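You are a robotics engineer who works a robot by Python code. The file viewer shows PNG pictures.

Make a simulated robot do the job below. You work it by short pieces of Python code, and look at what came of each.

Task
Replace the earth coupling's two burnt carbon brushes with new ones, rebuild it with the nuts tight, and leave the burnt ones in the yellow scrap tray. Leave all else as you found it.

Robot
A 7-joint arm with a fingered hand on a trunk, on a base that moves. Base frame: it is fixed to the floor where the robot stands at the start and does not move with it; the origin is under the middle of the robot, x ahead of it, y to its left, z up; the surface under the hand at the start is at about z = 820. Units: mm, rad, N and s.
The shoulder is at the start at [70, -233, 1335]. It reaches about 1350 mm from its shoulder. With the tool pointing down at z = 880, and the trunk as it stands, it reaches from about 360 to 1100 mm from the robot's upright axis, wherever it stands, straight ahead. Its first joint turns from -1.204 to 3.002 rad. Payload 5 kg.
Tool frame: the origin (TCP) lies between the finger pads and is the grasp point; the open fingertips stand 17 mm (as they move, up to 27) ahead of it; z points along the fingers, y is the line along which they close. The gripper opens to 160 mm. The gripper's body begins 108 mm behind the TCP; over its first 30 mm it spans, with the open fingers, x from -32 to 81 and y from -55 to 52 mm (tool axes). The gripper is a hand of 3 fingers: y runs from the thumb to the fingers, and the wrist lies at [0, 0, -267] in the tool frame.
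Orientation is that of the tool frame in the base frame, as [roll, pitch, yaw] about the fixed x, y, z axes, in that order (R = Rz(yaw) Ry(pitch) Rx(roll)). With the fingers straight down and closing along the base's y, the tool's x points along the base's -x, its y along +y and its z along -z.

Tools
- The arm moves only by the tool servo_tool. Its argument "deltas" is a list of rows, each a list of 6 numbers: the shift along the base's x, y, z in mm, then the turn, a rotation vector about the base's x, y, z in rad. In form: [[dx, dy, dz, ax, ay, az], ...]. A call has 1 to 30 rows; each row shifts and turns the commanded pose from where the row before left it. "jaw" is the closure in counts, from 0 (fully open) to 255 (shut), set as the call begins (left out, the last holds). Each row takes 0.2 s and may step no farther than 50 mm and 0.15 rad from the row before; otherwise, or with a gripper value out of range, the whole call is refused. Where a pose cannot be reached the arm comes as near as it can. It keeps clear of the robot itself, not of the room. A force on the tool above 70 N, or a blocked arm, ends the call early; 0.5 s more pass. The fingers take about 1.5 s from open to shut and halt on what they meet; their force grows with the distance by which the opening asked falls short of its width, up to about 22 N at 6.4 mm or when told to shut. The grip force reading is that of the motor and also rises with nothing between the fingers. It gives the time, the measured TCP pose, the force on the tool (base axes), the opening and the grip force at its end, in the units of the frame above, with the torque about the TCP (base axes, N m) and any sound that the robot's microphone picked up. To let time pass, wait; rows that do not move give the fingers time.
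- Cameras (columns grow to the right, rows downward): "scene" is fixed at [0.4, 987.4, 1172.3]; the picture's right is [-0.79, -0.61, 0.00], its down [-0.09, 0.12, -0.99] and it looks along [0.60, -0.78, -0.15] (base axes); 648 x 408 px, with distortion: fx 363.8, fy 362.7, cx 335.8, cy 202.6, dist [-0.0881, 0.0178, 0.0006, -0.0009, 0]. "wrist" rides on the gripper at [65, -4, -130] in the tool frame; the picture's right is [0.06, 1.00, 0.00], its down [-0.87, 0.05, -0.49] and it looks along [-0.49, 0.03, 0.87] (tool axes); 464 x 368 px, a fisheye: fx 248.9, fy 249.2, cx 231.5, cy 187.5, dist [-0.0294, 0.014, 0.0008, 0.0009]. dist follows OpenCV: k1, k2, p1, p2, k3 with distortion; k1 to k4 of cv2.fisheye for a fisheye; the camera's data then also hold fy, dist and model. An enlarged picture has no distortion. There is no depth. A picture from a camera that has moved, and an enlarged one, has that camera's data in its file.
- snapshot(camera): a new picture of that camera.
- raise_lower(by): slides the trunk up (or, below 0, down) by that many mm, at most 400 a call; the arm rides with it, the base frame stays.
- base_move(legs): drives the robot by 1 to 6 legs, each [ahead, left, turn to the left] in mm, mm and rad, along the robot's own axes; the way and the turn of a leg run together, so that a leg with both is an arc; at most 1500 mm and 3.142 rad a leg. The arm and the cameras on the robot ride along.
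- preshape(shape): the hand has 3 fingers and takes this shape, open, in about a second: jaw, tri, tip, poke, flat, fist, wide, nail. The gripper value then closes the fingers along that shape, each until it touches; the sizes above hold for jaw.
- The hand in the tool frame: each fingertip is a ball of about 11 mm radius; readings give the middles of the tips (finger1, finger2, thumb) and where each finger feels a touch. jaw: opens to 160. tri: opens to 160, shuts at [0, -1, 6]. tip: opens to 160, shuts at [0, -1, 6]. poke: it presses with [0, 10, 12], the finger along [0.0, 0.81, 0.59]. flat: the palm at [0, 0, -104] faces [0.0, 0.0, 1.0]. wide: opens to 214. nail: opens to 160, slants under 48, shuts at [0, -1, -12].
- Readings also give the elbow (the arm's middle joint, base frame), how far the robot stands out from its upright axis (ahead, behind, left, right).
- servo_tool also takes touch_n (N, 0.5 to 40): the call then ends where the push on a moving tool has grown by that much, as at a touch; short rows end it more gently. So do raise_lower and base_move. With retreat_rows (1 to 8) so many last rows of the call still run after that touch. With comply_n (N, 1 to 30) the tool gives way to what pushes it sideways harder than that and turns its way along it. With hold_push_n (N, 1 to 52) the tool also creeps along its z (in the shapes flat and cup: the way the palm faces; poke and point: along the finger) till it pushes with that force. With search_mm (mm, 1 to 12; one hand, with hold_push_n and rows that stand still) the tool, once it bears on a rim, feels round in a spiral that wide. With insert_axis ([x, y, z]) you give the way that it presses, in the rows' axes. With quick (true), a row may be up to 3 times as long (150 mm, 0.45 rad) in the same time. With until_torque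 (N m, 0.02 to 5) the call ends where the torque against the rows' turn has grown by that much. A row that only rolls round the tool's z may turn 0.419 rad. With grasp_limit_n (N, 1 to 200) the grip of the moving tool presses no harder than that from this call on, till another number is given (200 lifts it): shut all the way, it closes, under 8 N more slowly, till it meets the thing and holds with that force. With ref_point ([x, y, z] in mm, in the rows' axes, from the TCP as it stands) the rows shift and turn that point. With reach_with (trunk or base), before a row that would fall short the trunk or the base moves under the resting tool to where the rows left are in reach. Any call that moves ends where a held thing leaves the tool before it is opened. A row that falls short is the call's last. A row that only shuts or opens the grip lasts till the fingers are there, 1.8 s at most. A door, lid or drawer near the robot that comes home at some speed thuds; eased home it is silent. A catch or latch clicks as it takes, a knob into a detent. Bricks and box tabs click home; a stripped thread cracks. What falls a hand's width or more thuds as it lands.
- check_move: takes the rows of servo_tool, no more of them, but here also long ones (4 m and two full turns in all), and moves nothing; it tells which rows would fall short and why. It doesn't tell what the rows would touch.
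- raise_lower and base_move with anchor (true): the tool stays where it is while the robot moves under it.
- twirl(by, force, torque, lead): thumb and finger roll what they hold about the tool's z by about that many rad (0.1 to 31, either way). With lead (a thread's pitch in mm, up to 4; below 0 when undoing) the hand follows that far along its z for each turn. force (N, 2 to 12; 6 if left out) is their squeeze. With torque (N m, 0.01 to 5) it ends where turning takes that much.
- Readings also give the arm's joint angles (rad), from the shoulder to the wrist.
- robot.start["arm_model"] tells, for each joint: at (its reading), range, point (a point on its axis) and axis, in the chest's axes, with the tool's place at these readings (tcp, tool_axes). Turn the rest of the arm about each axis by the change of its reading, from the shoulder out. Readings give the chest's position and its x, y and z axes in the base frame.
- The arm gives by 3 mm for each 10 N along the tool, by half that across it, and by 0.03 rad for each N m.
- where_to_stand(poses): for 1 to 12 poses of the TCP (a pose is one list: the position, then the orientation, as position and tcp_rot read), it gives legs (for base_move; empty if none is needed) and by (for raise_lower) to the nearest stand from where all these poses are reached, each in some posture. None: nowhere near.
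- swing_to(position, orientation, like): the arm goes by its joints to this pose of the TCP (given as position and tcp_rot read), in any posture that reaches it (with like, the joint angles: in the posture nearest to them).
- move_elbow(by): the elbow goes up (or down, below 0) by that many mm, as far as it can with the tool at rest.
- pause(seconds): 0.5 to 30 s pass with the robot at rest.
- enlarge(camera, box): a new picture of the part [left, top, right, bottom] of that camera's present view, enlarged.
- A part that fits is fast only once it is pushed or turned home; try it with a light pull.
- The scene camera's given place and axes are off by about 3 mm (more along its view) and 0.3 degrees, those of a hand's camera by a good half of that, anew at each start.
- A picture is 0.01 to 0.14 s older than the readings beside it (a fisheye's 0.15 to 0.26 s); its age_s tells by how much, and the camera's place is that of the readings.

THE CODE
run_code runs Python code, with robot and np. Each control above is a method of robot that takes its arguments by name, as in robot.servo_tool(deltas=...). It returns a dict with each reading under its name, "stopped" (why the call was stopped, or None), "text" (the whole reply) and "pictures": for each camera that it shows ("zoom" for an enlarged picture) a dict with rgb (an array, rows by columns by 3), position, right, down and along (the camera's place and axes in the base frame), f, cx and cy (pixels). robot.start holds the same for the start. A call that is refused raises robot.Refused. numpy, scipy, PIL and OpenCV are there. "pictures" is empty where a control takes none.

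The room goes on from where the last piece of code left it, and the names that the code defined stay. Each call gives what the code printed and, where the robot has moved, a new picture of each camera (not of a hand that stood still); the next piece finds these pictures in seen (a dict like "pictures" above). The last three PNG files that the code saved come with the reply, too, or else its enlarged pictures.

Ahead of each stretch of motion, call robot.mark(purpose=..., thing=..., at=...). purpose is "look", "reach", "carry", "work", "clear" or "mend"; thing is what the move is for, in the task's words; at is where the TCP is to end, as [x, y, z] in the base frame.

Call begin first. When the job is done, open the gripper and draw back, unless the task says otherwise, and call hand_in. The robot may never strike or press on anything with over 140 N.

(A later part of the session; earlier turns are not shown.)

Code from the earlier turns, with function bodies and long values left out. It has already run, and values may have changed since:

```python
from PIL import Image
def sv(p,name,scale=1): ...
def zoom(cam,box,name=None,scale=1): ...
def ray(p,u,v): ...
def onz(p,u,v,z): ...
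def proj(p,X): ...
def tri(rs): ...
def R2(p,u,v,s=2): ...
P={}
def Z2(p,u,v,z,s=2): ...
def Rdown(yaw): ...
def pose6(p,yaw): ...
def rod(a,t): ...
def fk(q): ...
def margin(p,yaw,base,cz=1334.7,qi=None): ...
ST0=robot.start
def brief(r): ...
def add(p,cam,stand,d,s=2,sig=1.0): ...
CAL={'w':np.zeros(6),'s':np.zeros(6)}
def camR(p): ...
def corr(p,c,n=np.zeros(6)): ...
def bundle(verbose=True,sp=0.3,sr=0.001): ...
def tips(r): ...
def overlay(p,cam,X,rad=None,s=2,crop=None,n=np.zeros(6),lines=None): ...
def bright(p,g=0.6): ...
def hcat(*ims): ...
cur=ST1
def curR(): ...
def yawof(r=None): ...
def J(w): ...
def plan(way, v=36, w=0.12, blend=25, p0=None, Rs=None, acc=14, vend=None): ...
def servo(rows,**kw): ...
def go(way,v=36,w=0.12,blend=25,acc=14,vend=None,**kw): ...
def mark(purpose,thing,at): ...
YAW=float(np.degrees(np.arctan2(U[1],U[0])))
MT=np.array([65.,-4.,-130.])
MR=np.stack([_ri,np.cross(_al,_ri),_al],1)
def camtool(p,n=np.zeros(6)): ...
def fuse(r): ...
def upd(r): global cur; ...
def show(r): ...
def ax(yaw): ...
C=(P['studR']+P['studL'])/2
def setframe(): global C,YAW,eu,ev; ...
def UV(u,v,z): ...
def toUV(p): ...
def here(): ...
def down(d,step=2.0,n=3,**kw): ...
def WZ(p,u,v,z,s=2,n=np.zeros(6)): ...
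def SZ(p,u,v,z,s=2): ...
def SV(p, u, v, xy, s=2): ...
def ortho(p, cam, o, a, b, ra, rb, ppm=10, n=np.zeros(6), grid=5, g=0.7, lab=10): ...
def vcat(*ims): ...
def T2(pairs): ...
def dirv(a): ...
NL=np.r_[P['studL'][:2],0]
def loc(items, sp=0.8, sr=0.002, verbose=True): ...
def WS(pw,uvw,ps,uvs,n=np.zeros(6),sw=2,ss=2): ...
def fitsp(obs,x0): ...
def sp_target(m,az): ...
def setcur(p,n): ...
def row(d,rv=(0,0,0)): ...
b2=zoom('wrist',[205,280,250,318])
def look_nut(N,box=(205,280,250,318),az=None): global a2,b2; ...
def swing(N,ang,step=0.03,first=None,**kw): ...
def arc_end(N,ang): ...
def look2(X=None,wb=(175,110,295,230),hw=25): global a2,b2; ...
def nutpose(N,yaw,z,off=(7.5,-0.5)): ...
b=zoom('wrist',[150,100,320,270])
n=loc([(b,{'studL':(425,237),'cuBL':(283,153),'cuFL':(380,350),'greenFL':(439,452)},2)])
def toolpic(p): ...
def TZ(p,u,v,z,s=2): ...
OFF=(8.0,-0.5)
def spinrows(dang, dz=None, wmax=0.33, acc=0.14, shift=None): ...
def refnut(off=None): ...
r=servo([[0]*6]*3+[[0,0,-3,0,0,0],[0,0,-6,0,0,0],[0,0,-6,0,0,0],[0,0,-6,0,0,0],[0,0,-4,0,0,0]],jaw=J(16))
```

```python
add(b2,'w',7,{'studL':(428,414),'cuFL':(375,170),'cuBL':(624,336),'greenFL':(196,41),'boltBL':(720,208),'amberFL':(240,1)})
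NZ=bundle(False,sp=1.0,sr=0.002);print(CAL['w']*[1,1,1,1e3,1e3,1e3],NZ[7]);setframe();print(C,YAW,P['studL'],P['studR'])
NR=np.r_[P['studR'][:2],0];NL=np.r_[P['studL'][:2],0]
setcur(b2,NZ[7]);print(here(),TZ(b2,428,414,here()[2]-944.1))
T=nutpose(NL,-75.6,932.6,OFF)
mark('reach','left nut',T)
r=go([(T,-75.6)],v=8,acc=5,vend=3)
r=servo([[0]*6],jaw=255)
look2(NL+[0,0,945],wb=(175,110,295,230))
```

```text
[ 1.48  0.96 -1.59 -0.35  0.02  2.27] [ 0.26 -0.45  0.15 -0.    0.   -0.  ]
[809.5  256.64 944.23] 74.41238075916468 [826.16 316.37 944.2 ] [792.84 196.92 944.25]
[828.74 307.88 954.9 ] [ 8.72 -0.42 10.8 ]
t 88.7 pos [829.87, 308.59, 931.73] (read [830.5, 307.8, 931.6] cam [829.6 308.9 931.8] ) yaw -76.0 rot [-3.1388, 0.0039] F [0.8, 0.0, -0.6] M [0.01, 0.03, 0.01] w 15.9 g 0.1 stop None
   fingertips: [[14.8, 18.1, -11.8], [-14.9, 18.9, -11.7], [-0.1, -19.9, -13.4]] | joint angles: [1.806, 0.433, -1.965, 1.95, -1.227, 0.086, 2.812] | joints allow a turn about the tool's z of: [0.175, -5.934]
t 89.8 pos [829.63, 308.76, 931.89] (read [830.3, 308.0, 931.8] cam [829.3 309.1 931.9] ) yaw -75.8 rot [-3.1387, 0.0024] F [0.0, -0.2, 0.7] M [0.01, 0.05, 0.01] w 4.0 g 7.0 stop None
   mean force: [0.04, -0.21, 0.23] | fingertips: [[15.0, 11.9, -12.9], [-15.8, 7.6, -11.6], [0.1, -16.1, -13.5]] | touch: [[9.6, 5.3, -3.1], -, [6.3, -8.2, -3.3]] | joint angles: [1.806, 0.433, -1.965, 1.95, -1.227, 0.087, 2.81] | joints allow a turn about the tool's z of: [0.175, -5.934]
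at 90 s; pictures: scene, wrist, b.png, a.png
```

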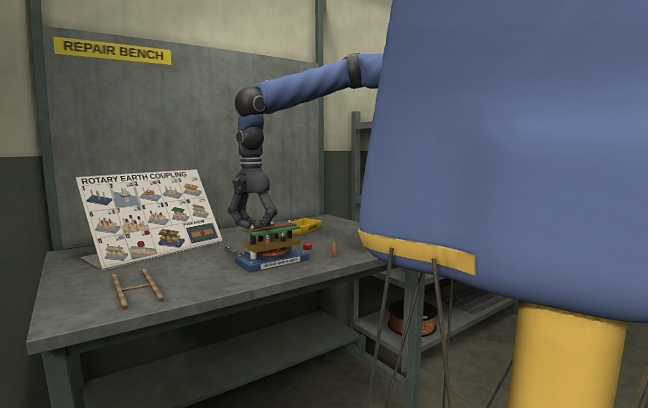

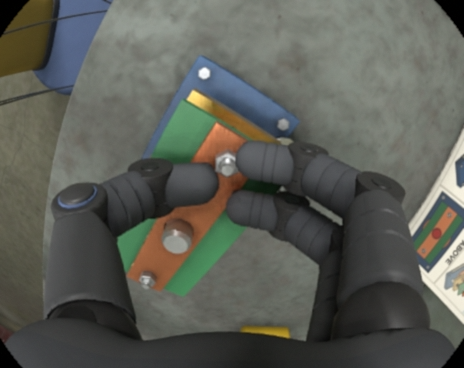

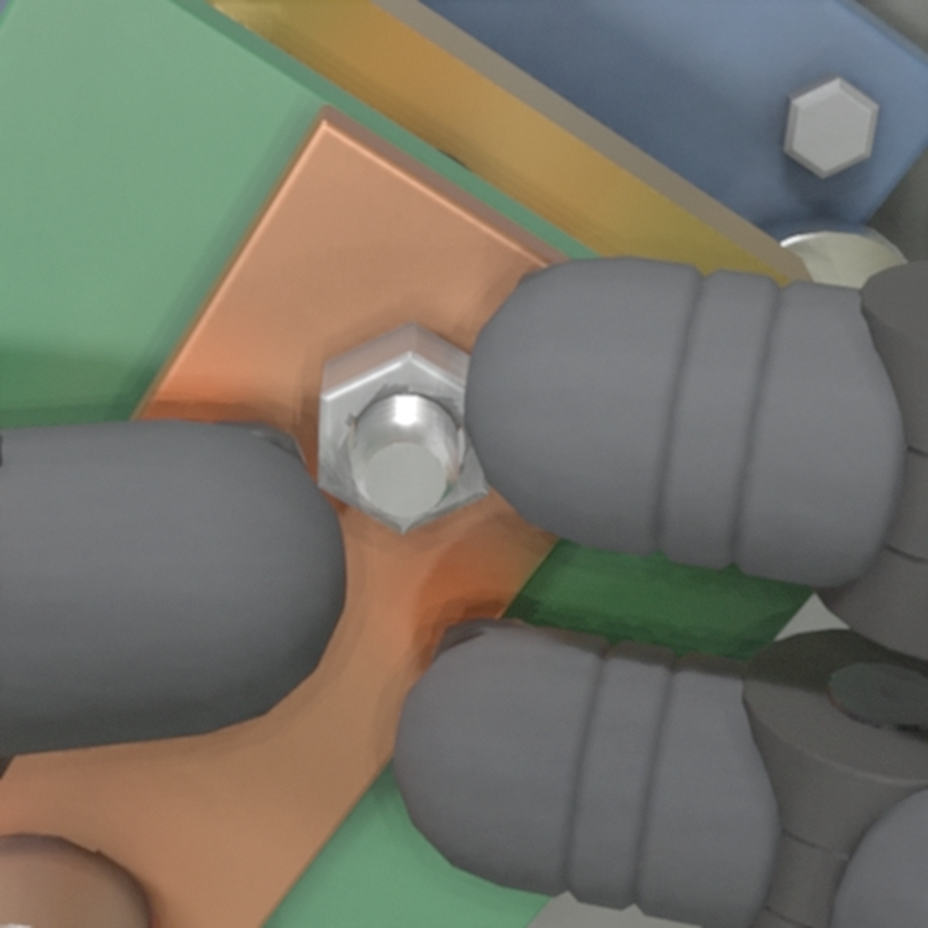

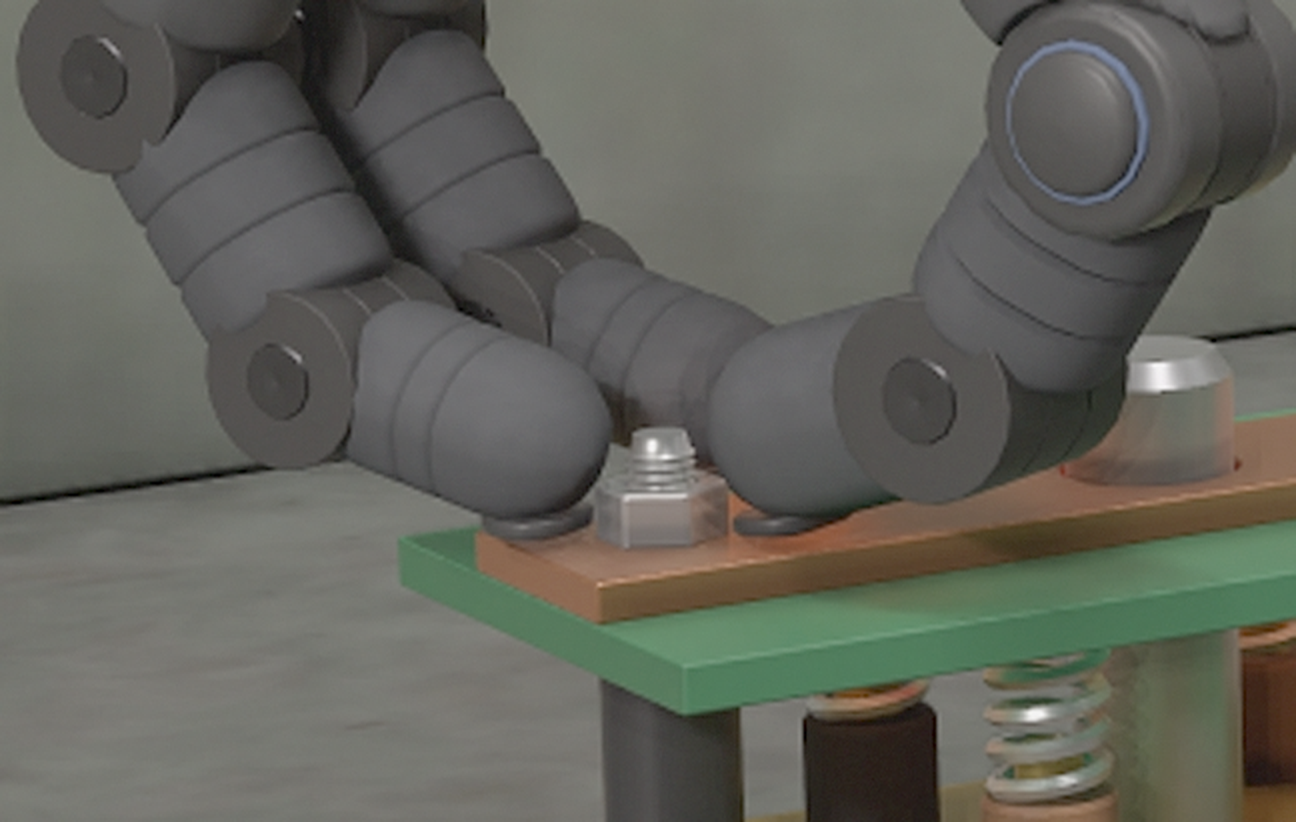

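```python
OFF=(8.0,-1.3)
mark('work','left nut',nutpose(NL,224.4,933,OFF))
r=servo([[0]*6]+[row((0,0,0),(0,0,0.07))]*5,ref_point=refnut())
look2(NL+[0,0,945],wb=(175,110,295,230))
```

```text
t 91.5 pos [831.36, 309.99, 932.81] (read [832.5, 309.1, 932.9] cam [830.9 310.4 932.8] ) yaw -55.8 rot [3.1404, -0.0024] F [-2.3, -0.8, 3.6] M [0.03, -0.02, -0.05] w 0.0 g 20.4 stop None
   fingertips: [[13.8, 12.7, -11.2], [-15.3, 0.7, -16.3], [-0.1, -13.6, -12.5]] | touch: [[11.2, 5.3, -0.9], -, [4.7, -6.8, -0.9]] | joint angles: [1.834, 0.424, -2.004, 1.951, -1.185, 0.101, 2.464] | joints allow a turn about the tool's z of: [0.524, -5.585]
at 91 s; pictures: scene, wrist, b.png, a.png
```

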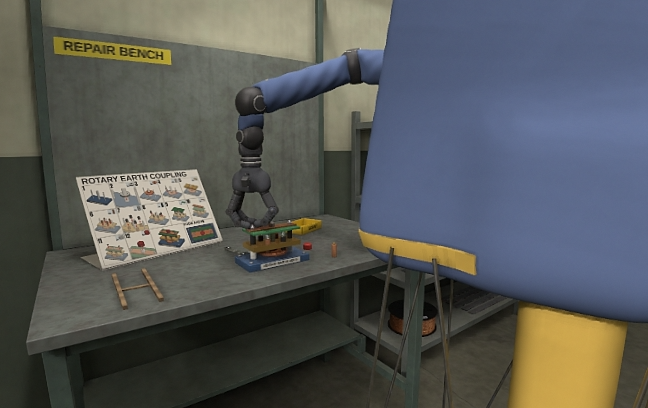

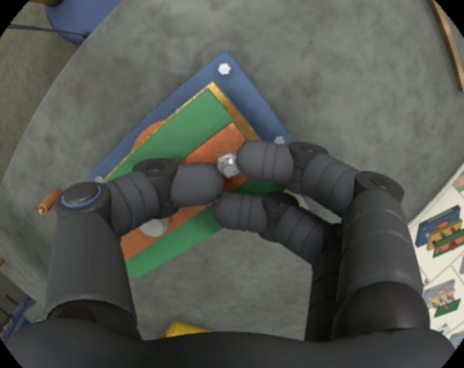

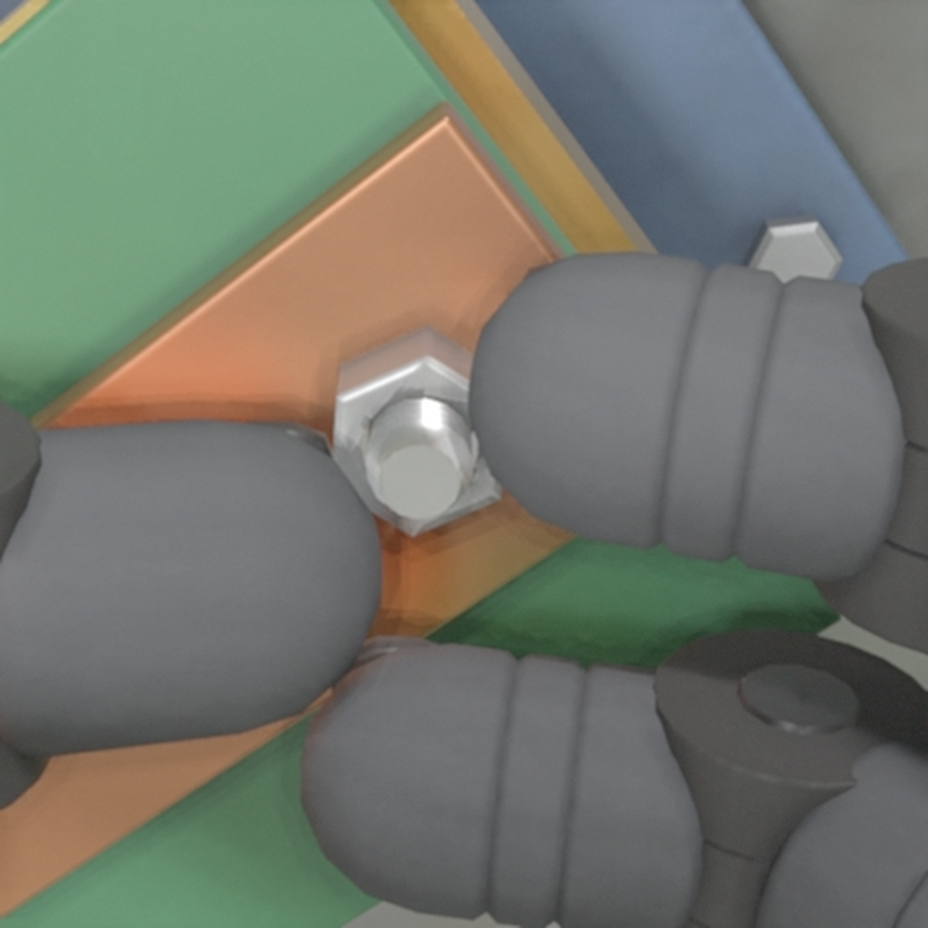

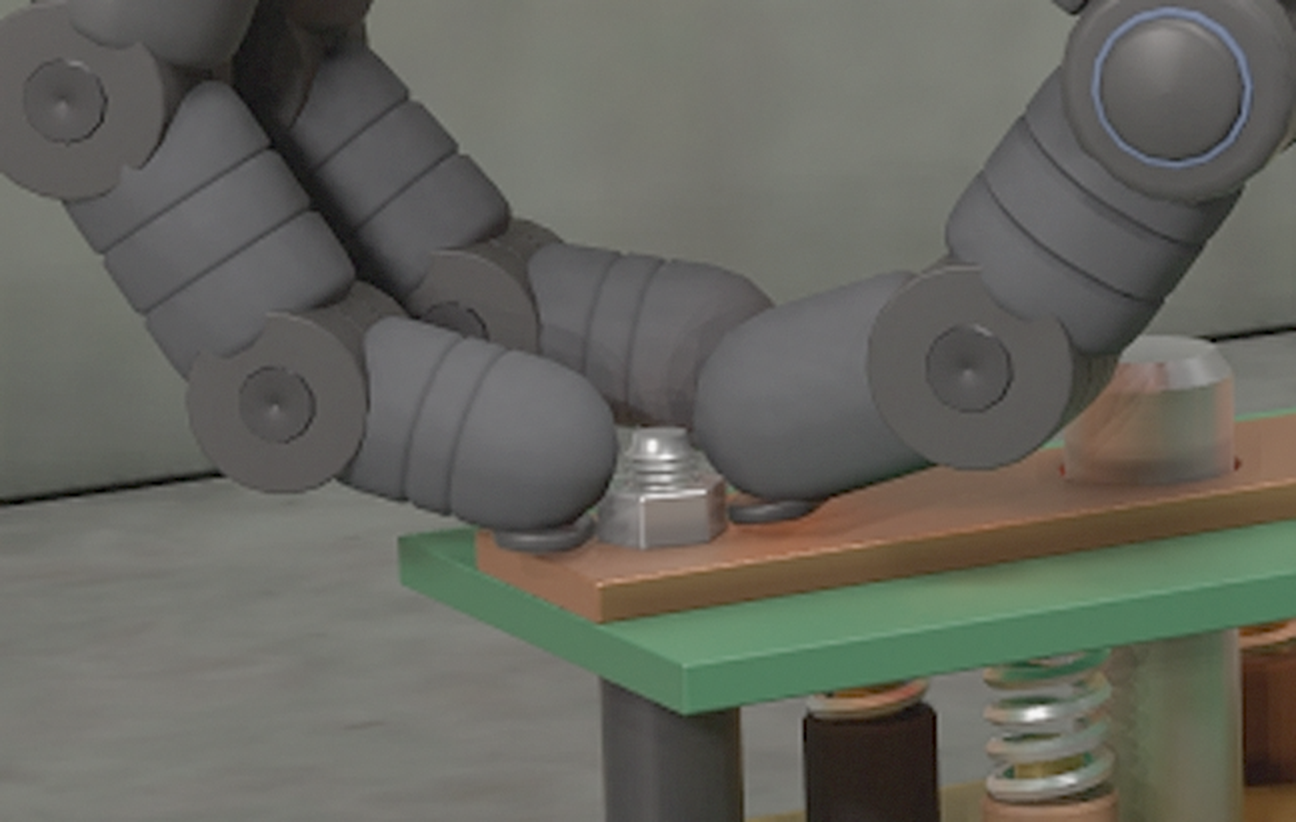

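```python
OFF=(7.9,-0.8)
r=servo(spinrows(np.radians(120),lambda f:0.6*f,wmax=0.148,acc=0.1),ref_point=refnut(),touch_n=12)
look2(NL+[0,0,945],wb=(175,110,295,230))
```

```text
t 94.9 pos [830.74, 322.22, 933.35] (read [831.6, 322.6, 933.8] cam [830.4 322.1 933.2] ) yaw 64.3 rot [-3.1412, 0.0013] F [3.7, -2.1, 2.7] M [-0.04, 0.02, 0.01] w 0.0 g 22.5 stop None
   fingertips: [[15.3, 13.0, -10.0], [-15.2, 0.2, -16.3], [-0.1, -13.6, -12.5]] | touch: [[9.8, 5.3, -1.2], -, [5.2, -7.2, -1.7]] | joint angles: [1.96, 0.337, -2.178, 1.96, -1.004, 0.166, 0.433] | joints allow a turn about the tool's z of: [2.618, -3.491]
at 95 s; pictures: scene, wrist, b.png, a.png
```

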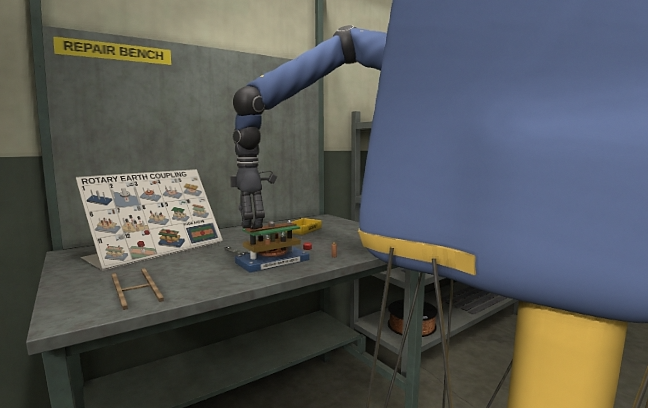

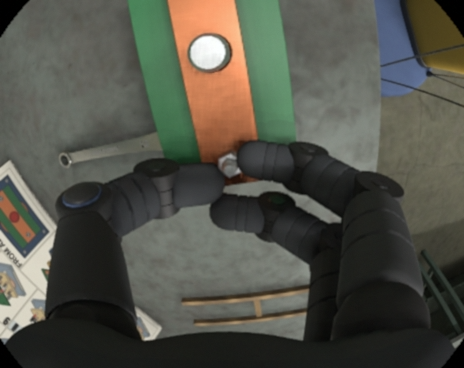

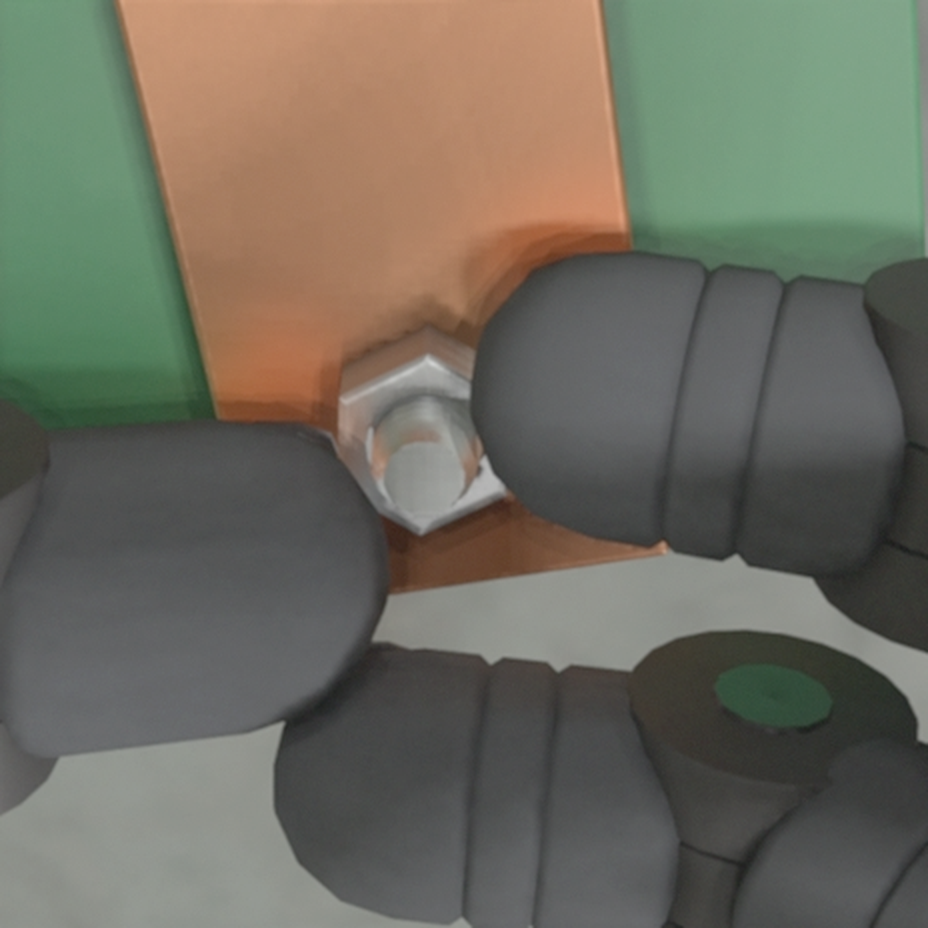

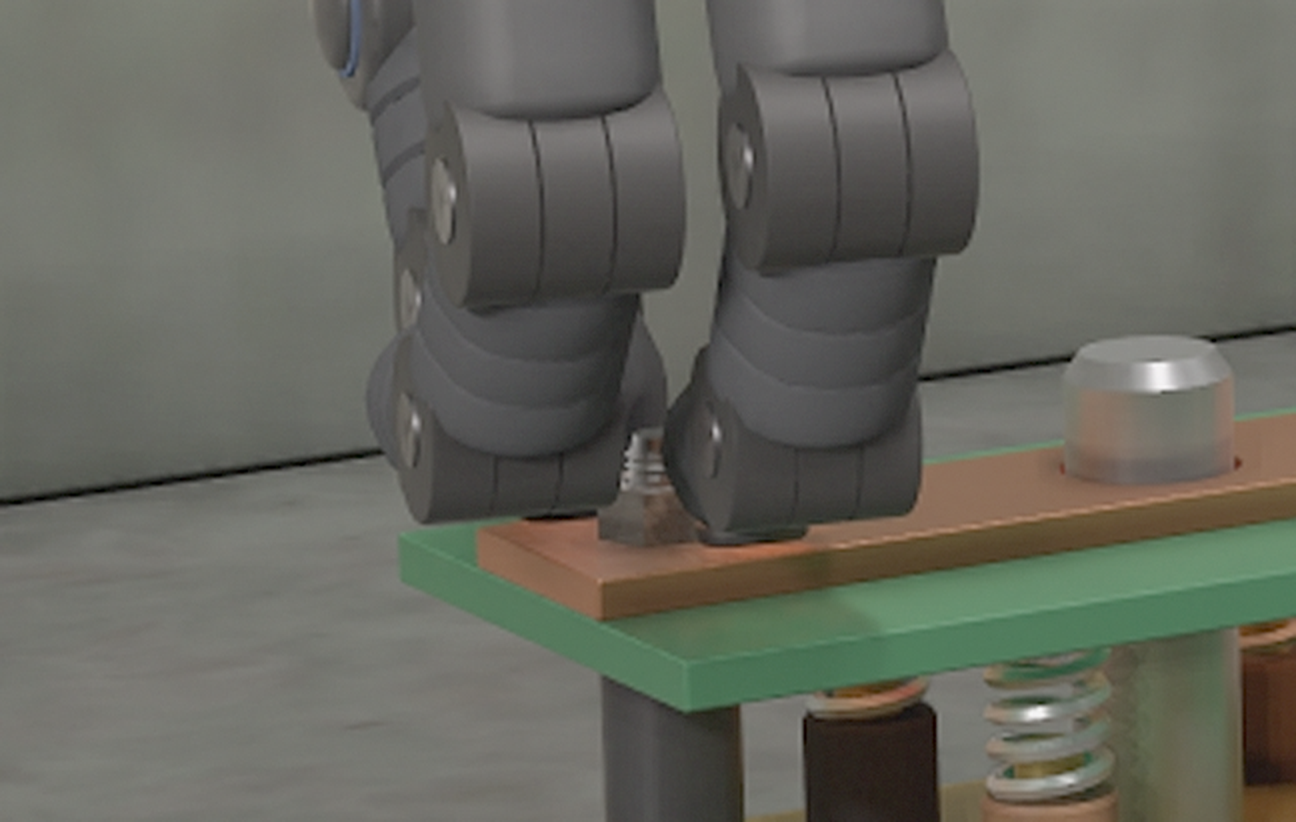

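```python
def brief(r): print('t',r['time_s'],np.round(r['position'],1),'yaw %.1f'%yawof(r),'F',r['contact_force'],'M',r['moment'],'g',r['grip_force'],'stop',r['stopped'],'|',' | '.join(l for l in r['text'].split('\n') if l.startswith(('touch','heard','fingertips'))))
def sv2(rows,**kw):
    r=upd(robot.servo_tool(deltas=[[float(x) for x in q] for q in rows],**kw));brief(r);return r
def stroke(ang,pitch=1.25,grip=True,lim=14,wmax=0.26,**kw):
    rows=([[0]*6] if grip else [])+spinrows(np.radians(ang),lambda f:pitch*ang/360*f,wmax=wmax,acc=0.1)
    if grip: kw.update(jaw=255,grasp_limit_n=lim)
    return sv2(rows,ref_point=refnut(),quick=True,**kw)
def rewind(ang,lift,dz=0,shift=None,w=14):
    sm=lambda x:np.clip(x,0,1)
    rows=[[0]*6]+spinrows(np.radians(ang),lambda f:lift*min(sm(f/0.09),sm((1-f)/0.09))+dz*f,wmax=0.40,acc=0.14,shift=shift)
    return sv2(rows,ref_point=refnut(),quick=True,jaw=J(w))
r=stroke(160,grip=False)
look2(NL+[0,0,945],wb=(175,110,295,230));A1=Image.open('a.png').copy();B1=Image.open('b.png').copy()
r=rewind(-300,10)
look2(NL+[0,0,945],wb=(175,110,295,230));hcat(B1,Image.open('b.png')).resize((1392,696)).save('b.png')
```

```text
t 97.8 [821.7 310.5 933.8] yaw -135.4 F [-2.3, 1.1, 6.7] M [0.06, -0.03, -0.02] g 22.0 stop None | fingertips: [[15.3, 13.0, -10.0], [-15.2, 0.2, -16.3], [-0.1, -13.6, -12.5]] | touch: [[9.8, 7.3, -0.9], -, [6.6, -5.6, -2.9]]
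t 103.3 [829.  308.  932.4] yaw -76.0 F [-0.6, 0.3, -0.7] M [-0.03, -0.02, 0.05] g 0.0 stop None | fingertips: [[15.3, 18.3, -11.2], [-15.4, 17.3, -11.9], [0.4, -19.2, -12.8]]
at 103 s; pictures: scene, wrist, a.png, b.png
```

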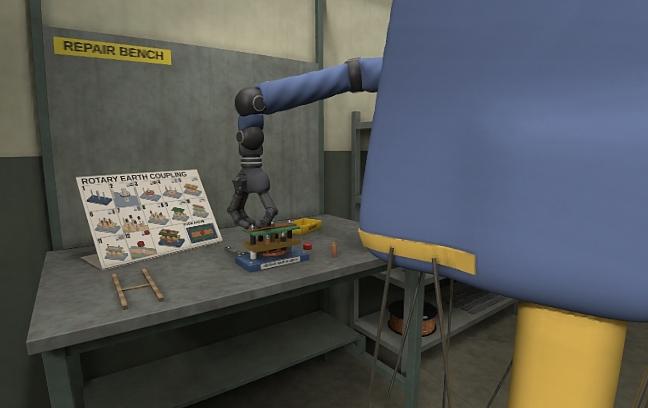

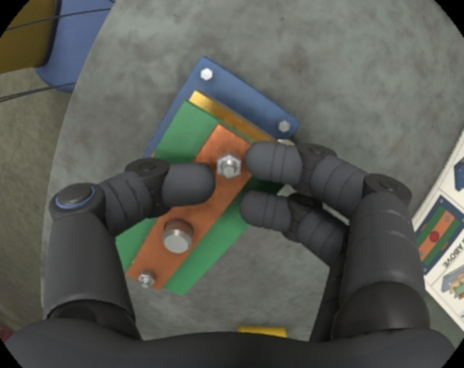

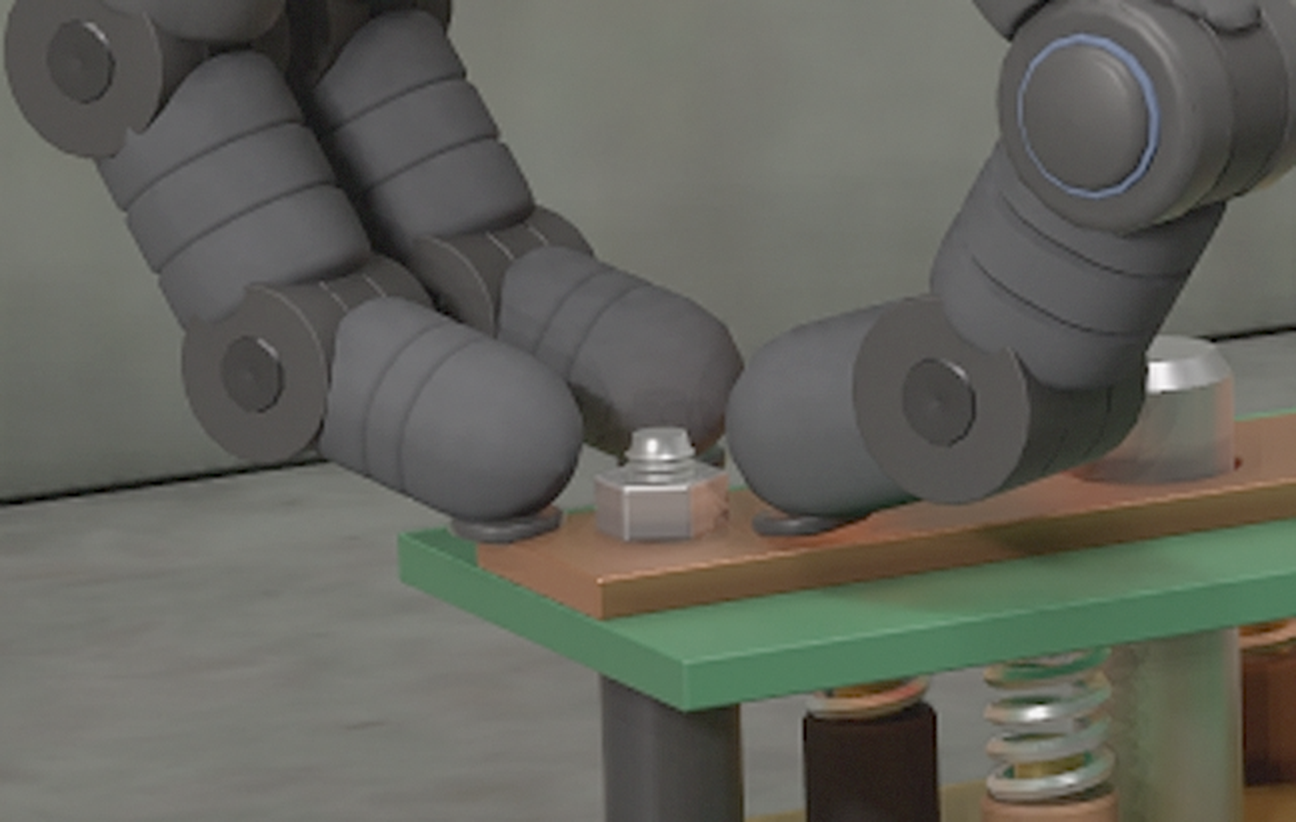

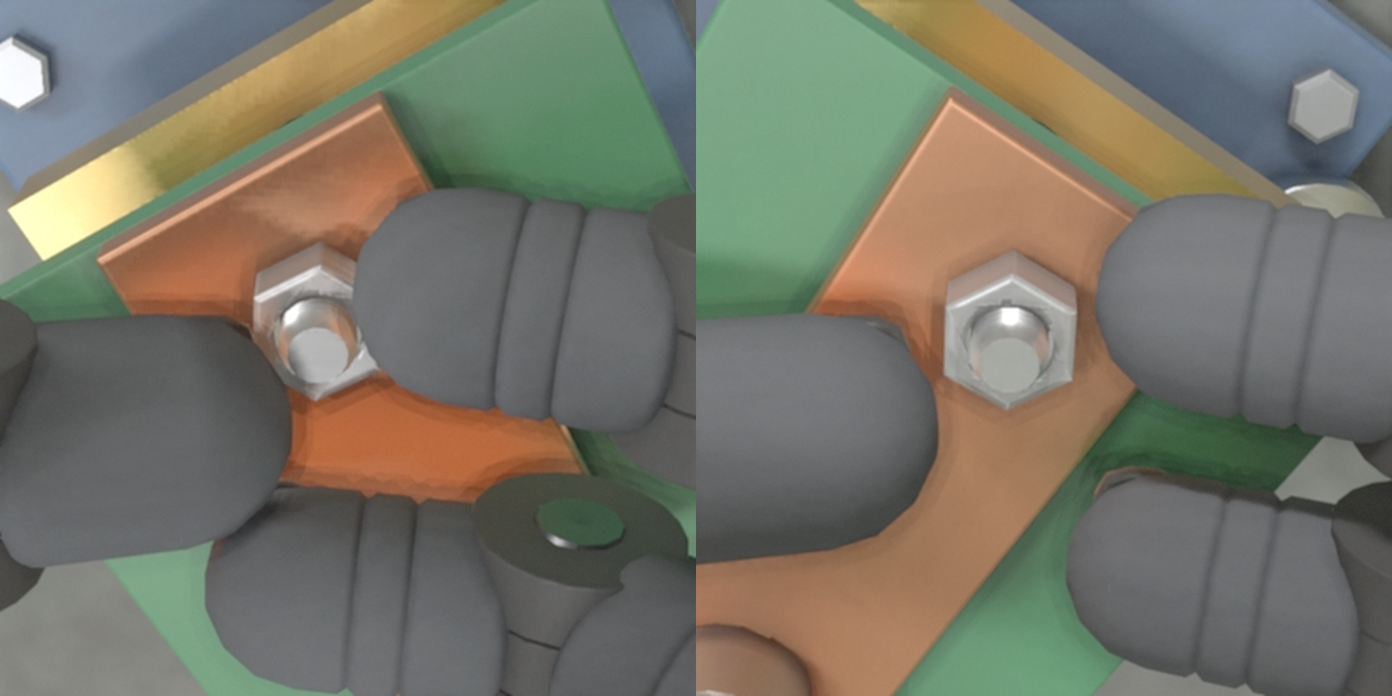

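```python
def nutzoom(N,hw=13,z=942):
    u,v=proj(corr(ST0['pictures']['scene'],CAL['s']),N+[0,0,z])[0]
    p=zoom('scene',[u-25,v-16,u+25,v+16]);q=corr(p,CAL['s'])
    d=N+[0,0,z]-q['position'];d[2]=0;d/=np.linalg.norm(d);rt=np.array([d[1],-d[0],0])
    return ortho(p,'s',N,rt,[0,0,1],(-hw,hw),(z-14,z+16),12,grid=5,lab=5)
ims=[]
for i in range(4):
    r=stroke(300)
    if r['stopped']: break
    r=rewind(-300,max(0,943-here()[2]),dz=0.6 if i==0 else 0)
    ims.append(nutzoom(NL))
    if r['stopped']: break
look2(NL+[0,0,945],wb=(175,110,295,230));hcat(*ims).save('c.png')
```

```text
t 109.1 [821.8 310.4 934.5] yaw -135.5 F [-2.5, 1.9, 2.0] M [0.0, 0.0, 0.03] g 13.9 stop None | fingertips: [[14.9, 12.6, -9.9], [-15.0, 4.6, -14.9], [-0.1, -13.5, -11.5]] | touch: [[10.8, 5.9, -1.7], -, [7.3, -7.5, -2.4]]
t 114.0 [829.4 308.9 933.9] yaw -76.1 F [-0.1, -0.4, 0.7] M [0.03, 0.01, -0.03] g 0.1 stop None | fingertips: [[14.9, 17.6, -10.8], [-15.6, 16.9, -12.8], [-0.9, -18.5, -13.9]]
t 119.4 [821.4 310.5 936.8] yaw -135.5 F [-3.7, 3.7, 1.1] M [0.01, 0.03, 0.05] g 13.8 stop None | fingertips: [[15.4, 12.9, -10.2], [-15.4, 1.8, -14.7], [0.5, -14.0, -12.0]] | touch: [[9.7, 6.0, -1.2], -, [6.9, -6.8, -0.7]]
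t 124.7 [829.6 308.4 934.9] yaw -76.0 F [-0.2, -0.3, 2.1] M [-0.01, 0.0, 0.01] g 0.0 stop None | fingertips: [[15.2, 17.5, -11.0], [-14.8, 17.6, -11.6], [0.1, -19.3, -13.5]]
t 130.1 [822.2 310.8 939. ] yaw -135.6 F [-1.9, 2.9, 1.0] M [0.01, -0.01, 0.02] g 14.1 stop None | fingertips: [[15.4, 13.2, -10.2], [-15.0, 3.2, -14.6], [0.0, -13.5, -12.5]] | touch: [[8.5, 7.4, -1.3], -, [7.4, -6.2, -0.8]]
t 135.4 [829.6 309.  936.5] yaw -76.0 F [-0.2, -0.2, -0.4] M [-0.01, -0.02, -0.01] g 0.0 stop None | fingertips: [[14.6, 17.3, -11.3], [-15.2, 16.7, -12.2], [-0.2, -18.9, -13.1]]
t 140.8 [821.2 311.  938.4] yaw -135.7 F [-3.5, 4.6, 1.3] M [0.0, -0.01, 0.03] g 14.0 stop None | fingertips: [[15.9, 12.9, -9.6], [-15.8, 2.9, -15.0], [-0.5, -13.8, -12.3]] | touch: [[8.7, 6.9, -1.9], -, [7.4, -6.3, -1.1]]
t 146.5 [828.8 307.7 938.2] yaw -76.0 F [-0.7, -0.1, -0.1] M [0.0, 0.02, 0.0] g 0.0 stop None | fingertips: [[15.0, 18.2, -11.7], [-15.0, 16.8, -11.9], [0.1, -19.5, -13.5]]
at 147 s; pictures: scene, wrist, b.png, a.png, c.png
```

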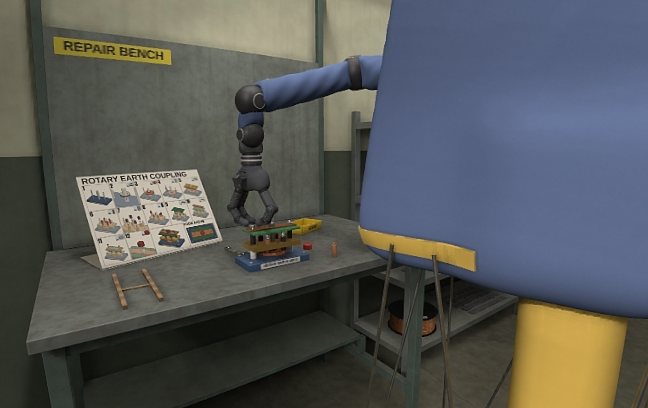

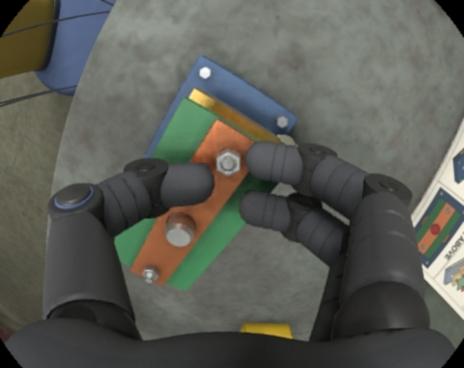

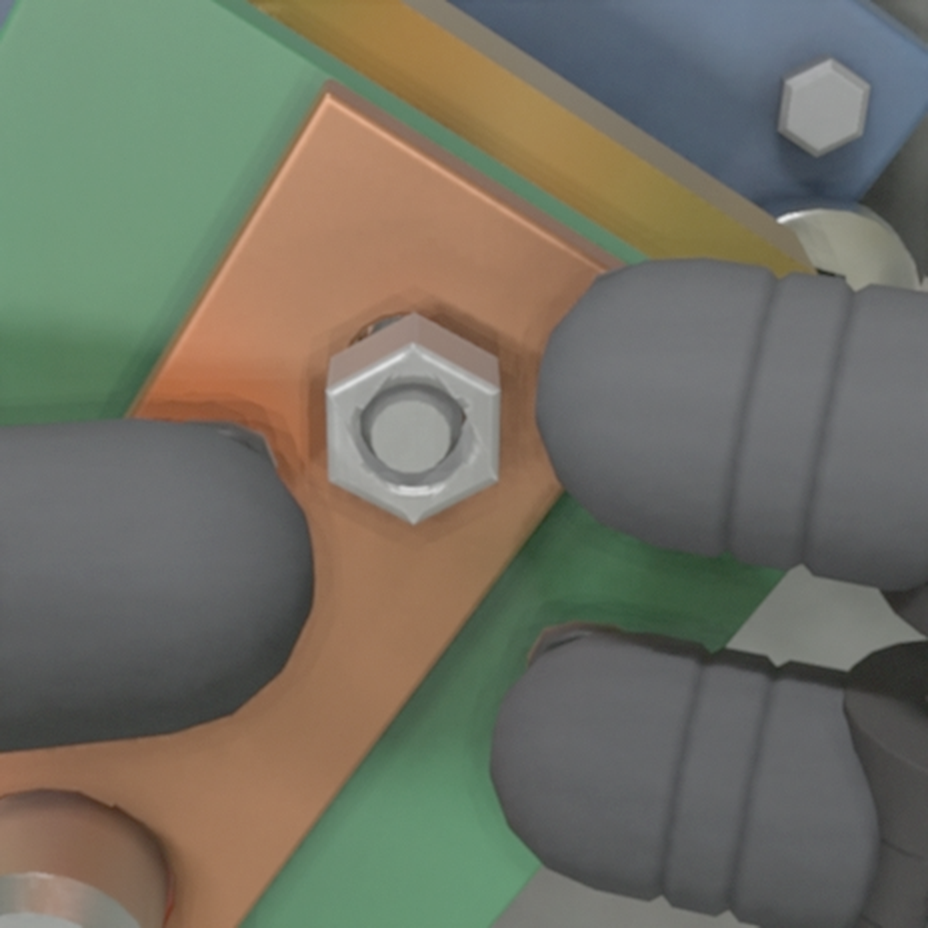

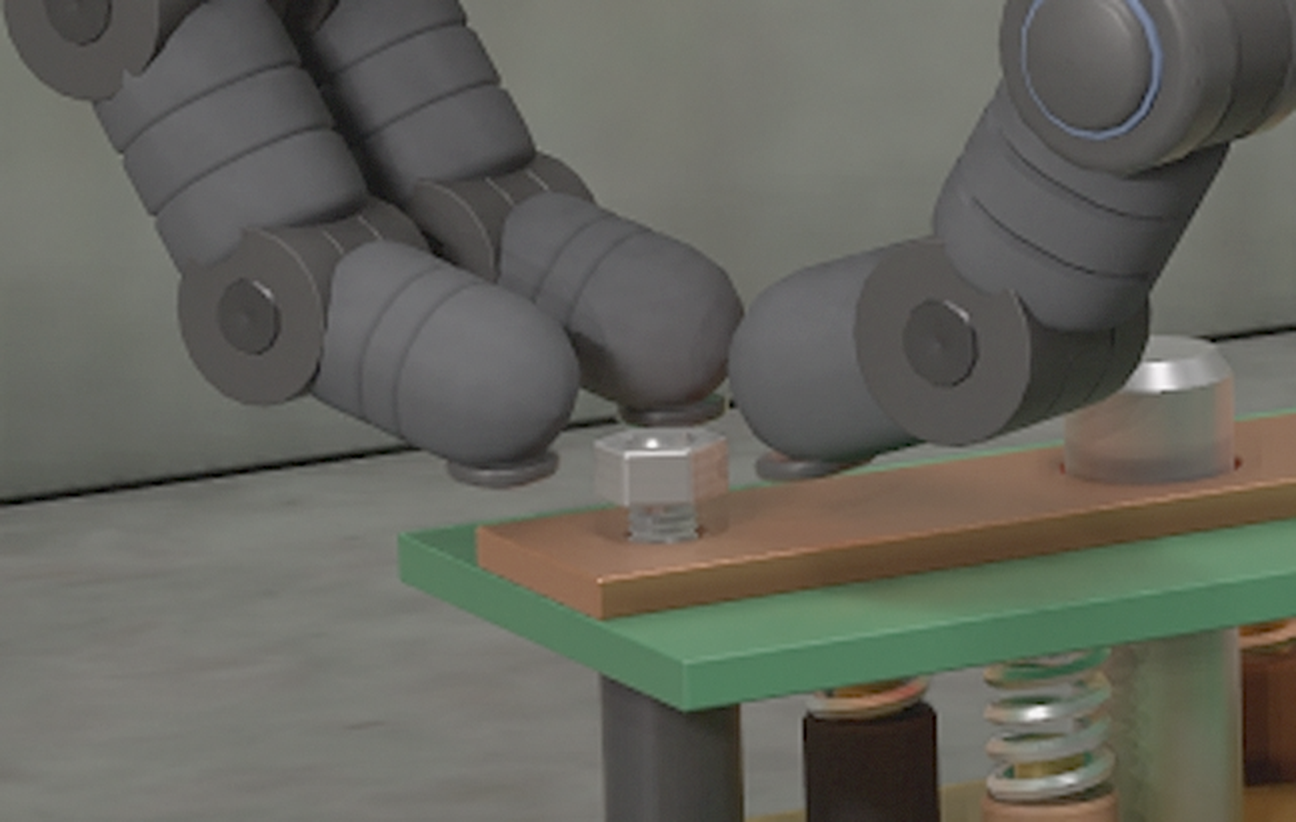

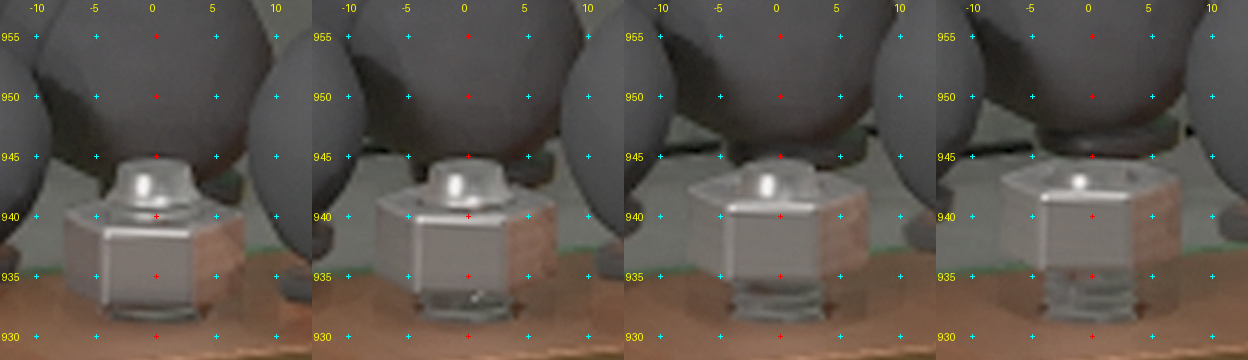

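```python
print(cur['time_s'], cur['position'], yawof())
ims=[]
for i in range(3):
    r=stroke(300)
    if r['stopped'] or i==2: break
    r=rewind(-300,max(0,943-here()[2]))
    ims.append(nutzoom(NL))
    if r['stopped']: break
ims.append(nutzoom(NL))
look2(NL+[0,0,945],wb=(175,110,295,230));hcat(*ims).save('c.png')
```

```text
146.5 [828.84, 307.71, 938.22] -76.0253489176095
t 152.1 [820.3 310.  942. ] yaw -136.1 F [-1.5, 2.0, -0.4] M [-0.01, -0.01, -0.02] g 14.3 stop None | fingertips: [[15.6, 13.6, -10.4], [-15.0, 2.3, -15.2], [0.1, -12.8, -12.2]] | touch: [[8.4, 7.1, 1.0], -, [5.9, -6.5, -0.9]]
t 156.9 [829.5 309.  942.2] yaw -76.0 F [1.1, -0.3, -0.7] M [-0.03, 0.0, -0.02] g 0.0 stop None | fingertips: [[15.1, 18.6, -12.1], [-15.5, 17.2, -12.2], [0.2, -18.8, -12.7]]
t 162.3 [824.  309.1 942.7] yaw -136.2 F [7.3, -3.3, -0.1] M [0.02, 0.02, -0.07] g 13.6 stop None | fingertips: [[15.2, 10.2, -10.0], [-14.9, 5.1, -13.4], [0.2, -4.9, -16.4]] | touch: [[9.4, 2.6, -0.9], -, -]
t 167.9 [829.7 309.  942.7] yaw -76.3 F [-0.1, 0.5, 0.2] M [0.04, -0.03, 0.02] g 0.0 stop None | fingertips: [[14.7, 17.7, -11.2], [-14.4, 16.3, -11.8], [0.8, -18.8, -13.6]]
t 173.5 [822.1 310.3 945.9] yaw -135.9 F [-0.9, 0.3, -0.3] M [0.03, 0.0, 0.01] g 13.8 stop None | fingertips: [[15.0, 5.5, -13.1], [-14.5, 5.2, -13.0], [-0.2, -5.9, -15.0]]
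at 175 s; pictures: scene, wrist, b.png, a.png, c.png
```

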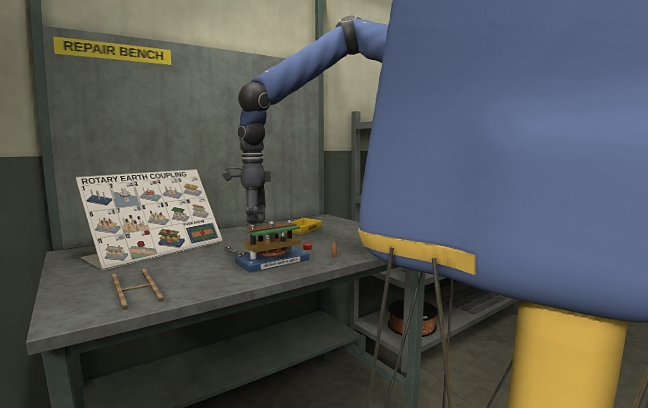

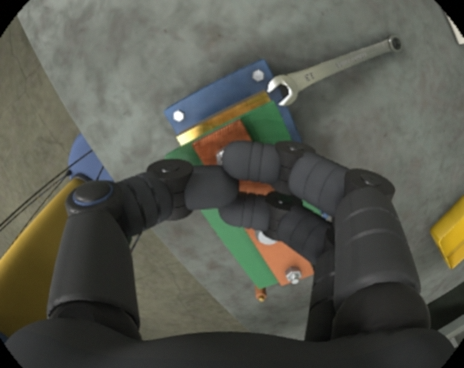

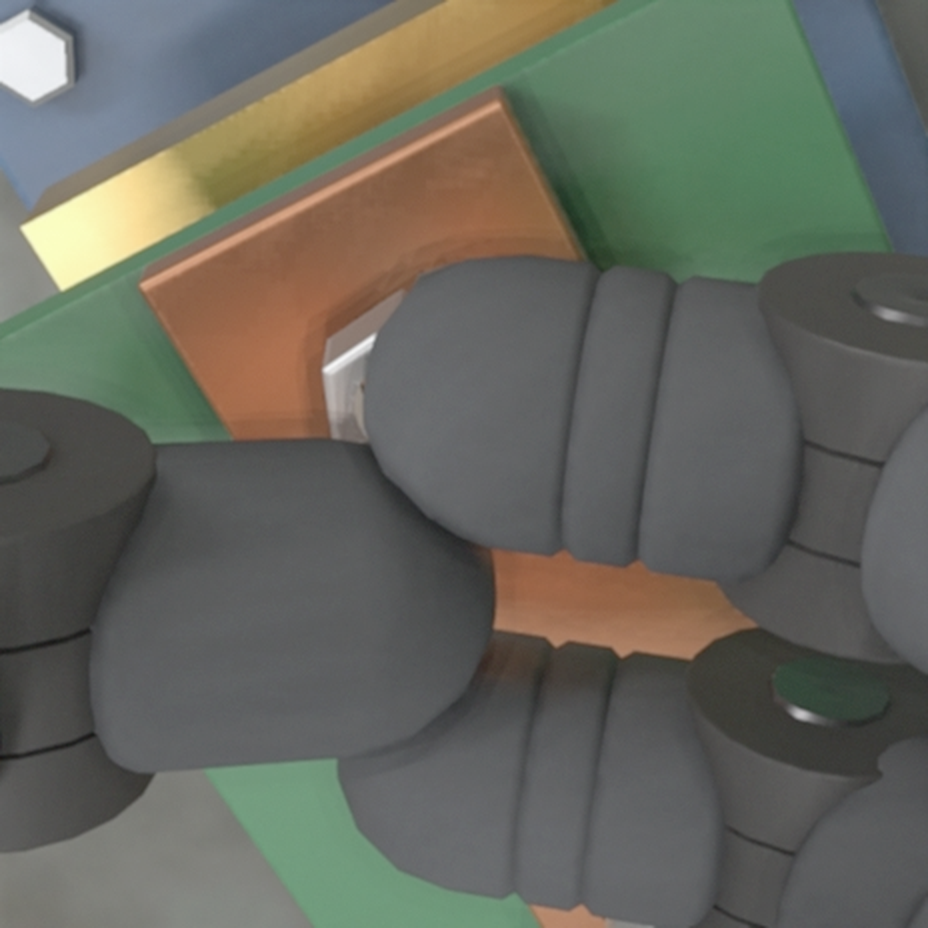

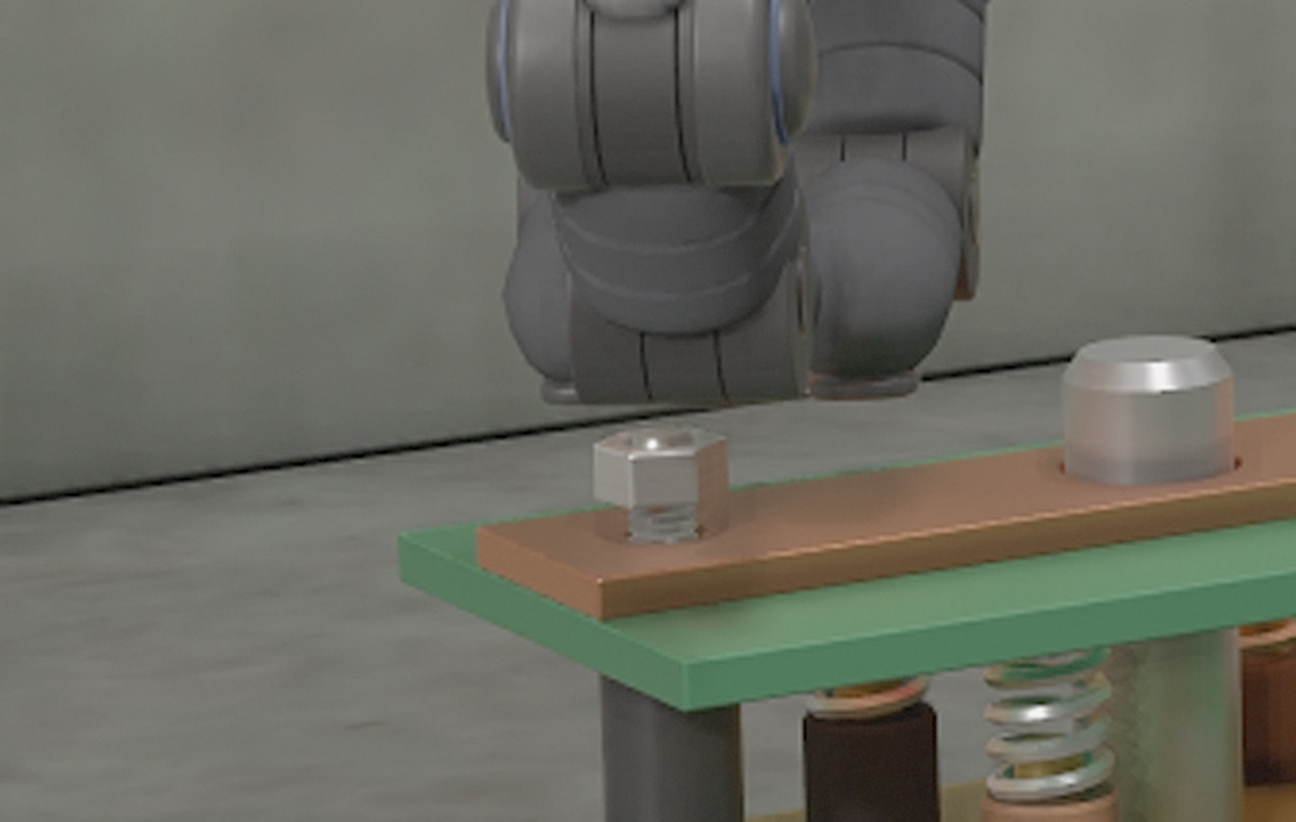

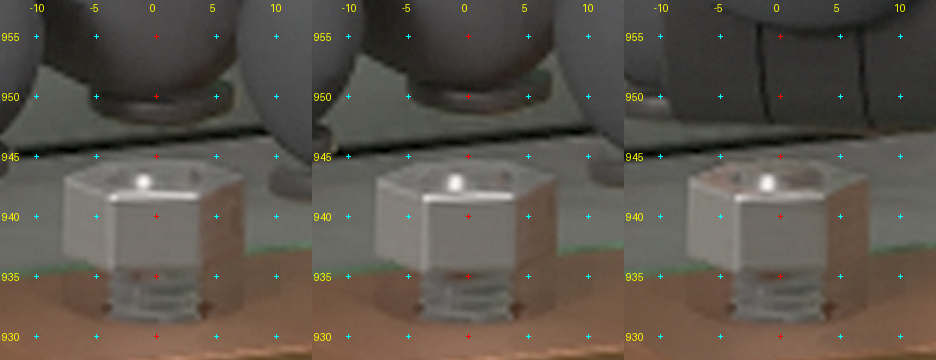

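```python
mark('reach','left nut',nutpose(NL,224.4,937.3,OFF))
r=servo([[0]*6],jaw=J(16))
r=go([(nutpose(NL,224.4,937.6,OFF),224.4)],v=4,acc=3)
look2(NL+[0,0,945],wb=(175,110,295,230))
```

```text
t 176.1 pos [822.18, 310.28, 945.74] (read [822.6, 309.3, 946.2] cam [822.  310.7 945.5] ) yaw -136.1 rot [-3.1346, 0.0057] F [0.1, -0.4, 0.2] M [0.02, 0.0, 0.01] w 14.6 g 0.0 stop None
   mean force: [0.09, -0.24, 0.08] | fingertips: [[15.2, 18.1, -12.5], [-15.1, 17.8, -12.4], [-0.5, -20.6, -12.8]] | joint angles: [2.021, 0.337, -2.238, 1.991, -0.949, 0.199, -2.337] | joints allow a turn about the tool's z of: [5.411, -0.698]
t 177.2 pos [820.16, 311.2, 937.0] (read [820.3, 310.2, 937.5] cam [820.1 311.6 936.8] ) yaw -135.5 rot [-3.1404, -0.0014] F [-0.6, -0.8, 0.0] M [0.04, 0.01, 0.02] w 15.2 g 0.1 stop None
   fingertips: [[15.2, 18.1, -12.5], [-15.1, 17.8, -12.4], [-0.5, -20.6, -12.8]] | joint angles: [2.011, 0.333, -2.241, 1.998, -0.944, 0.173, -2.34] | joints allow a turn about the tool's z of: [5.411, -0.698]
at 177 s; pictures: scene, wrist, b.png, a.png
```

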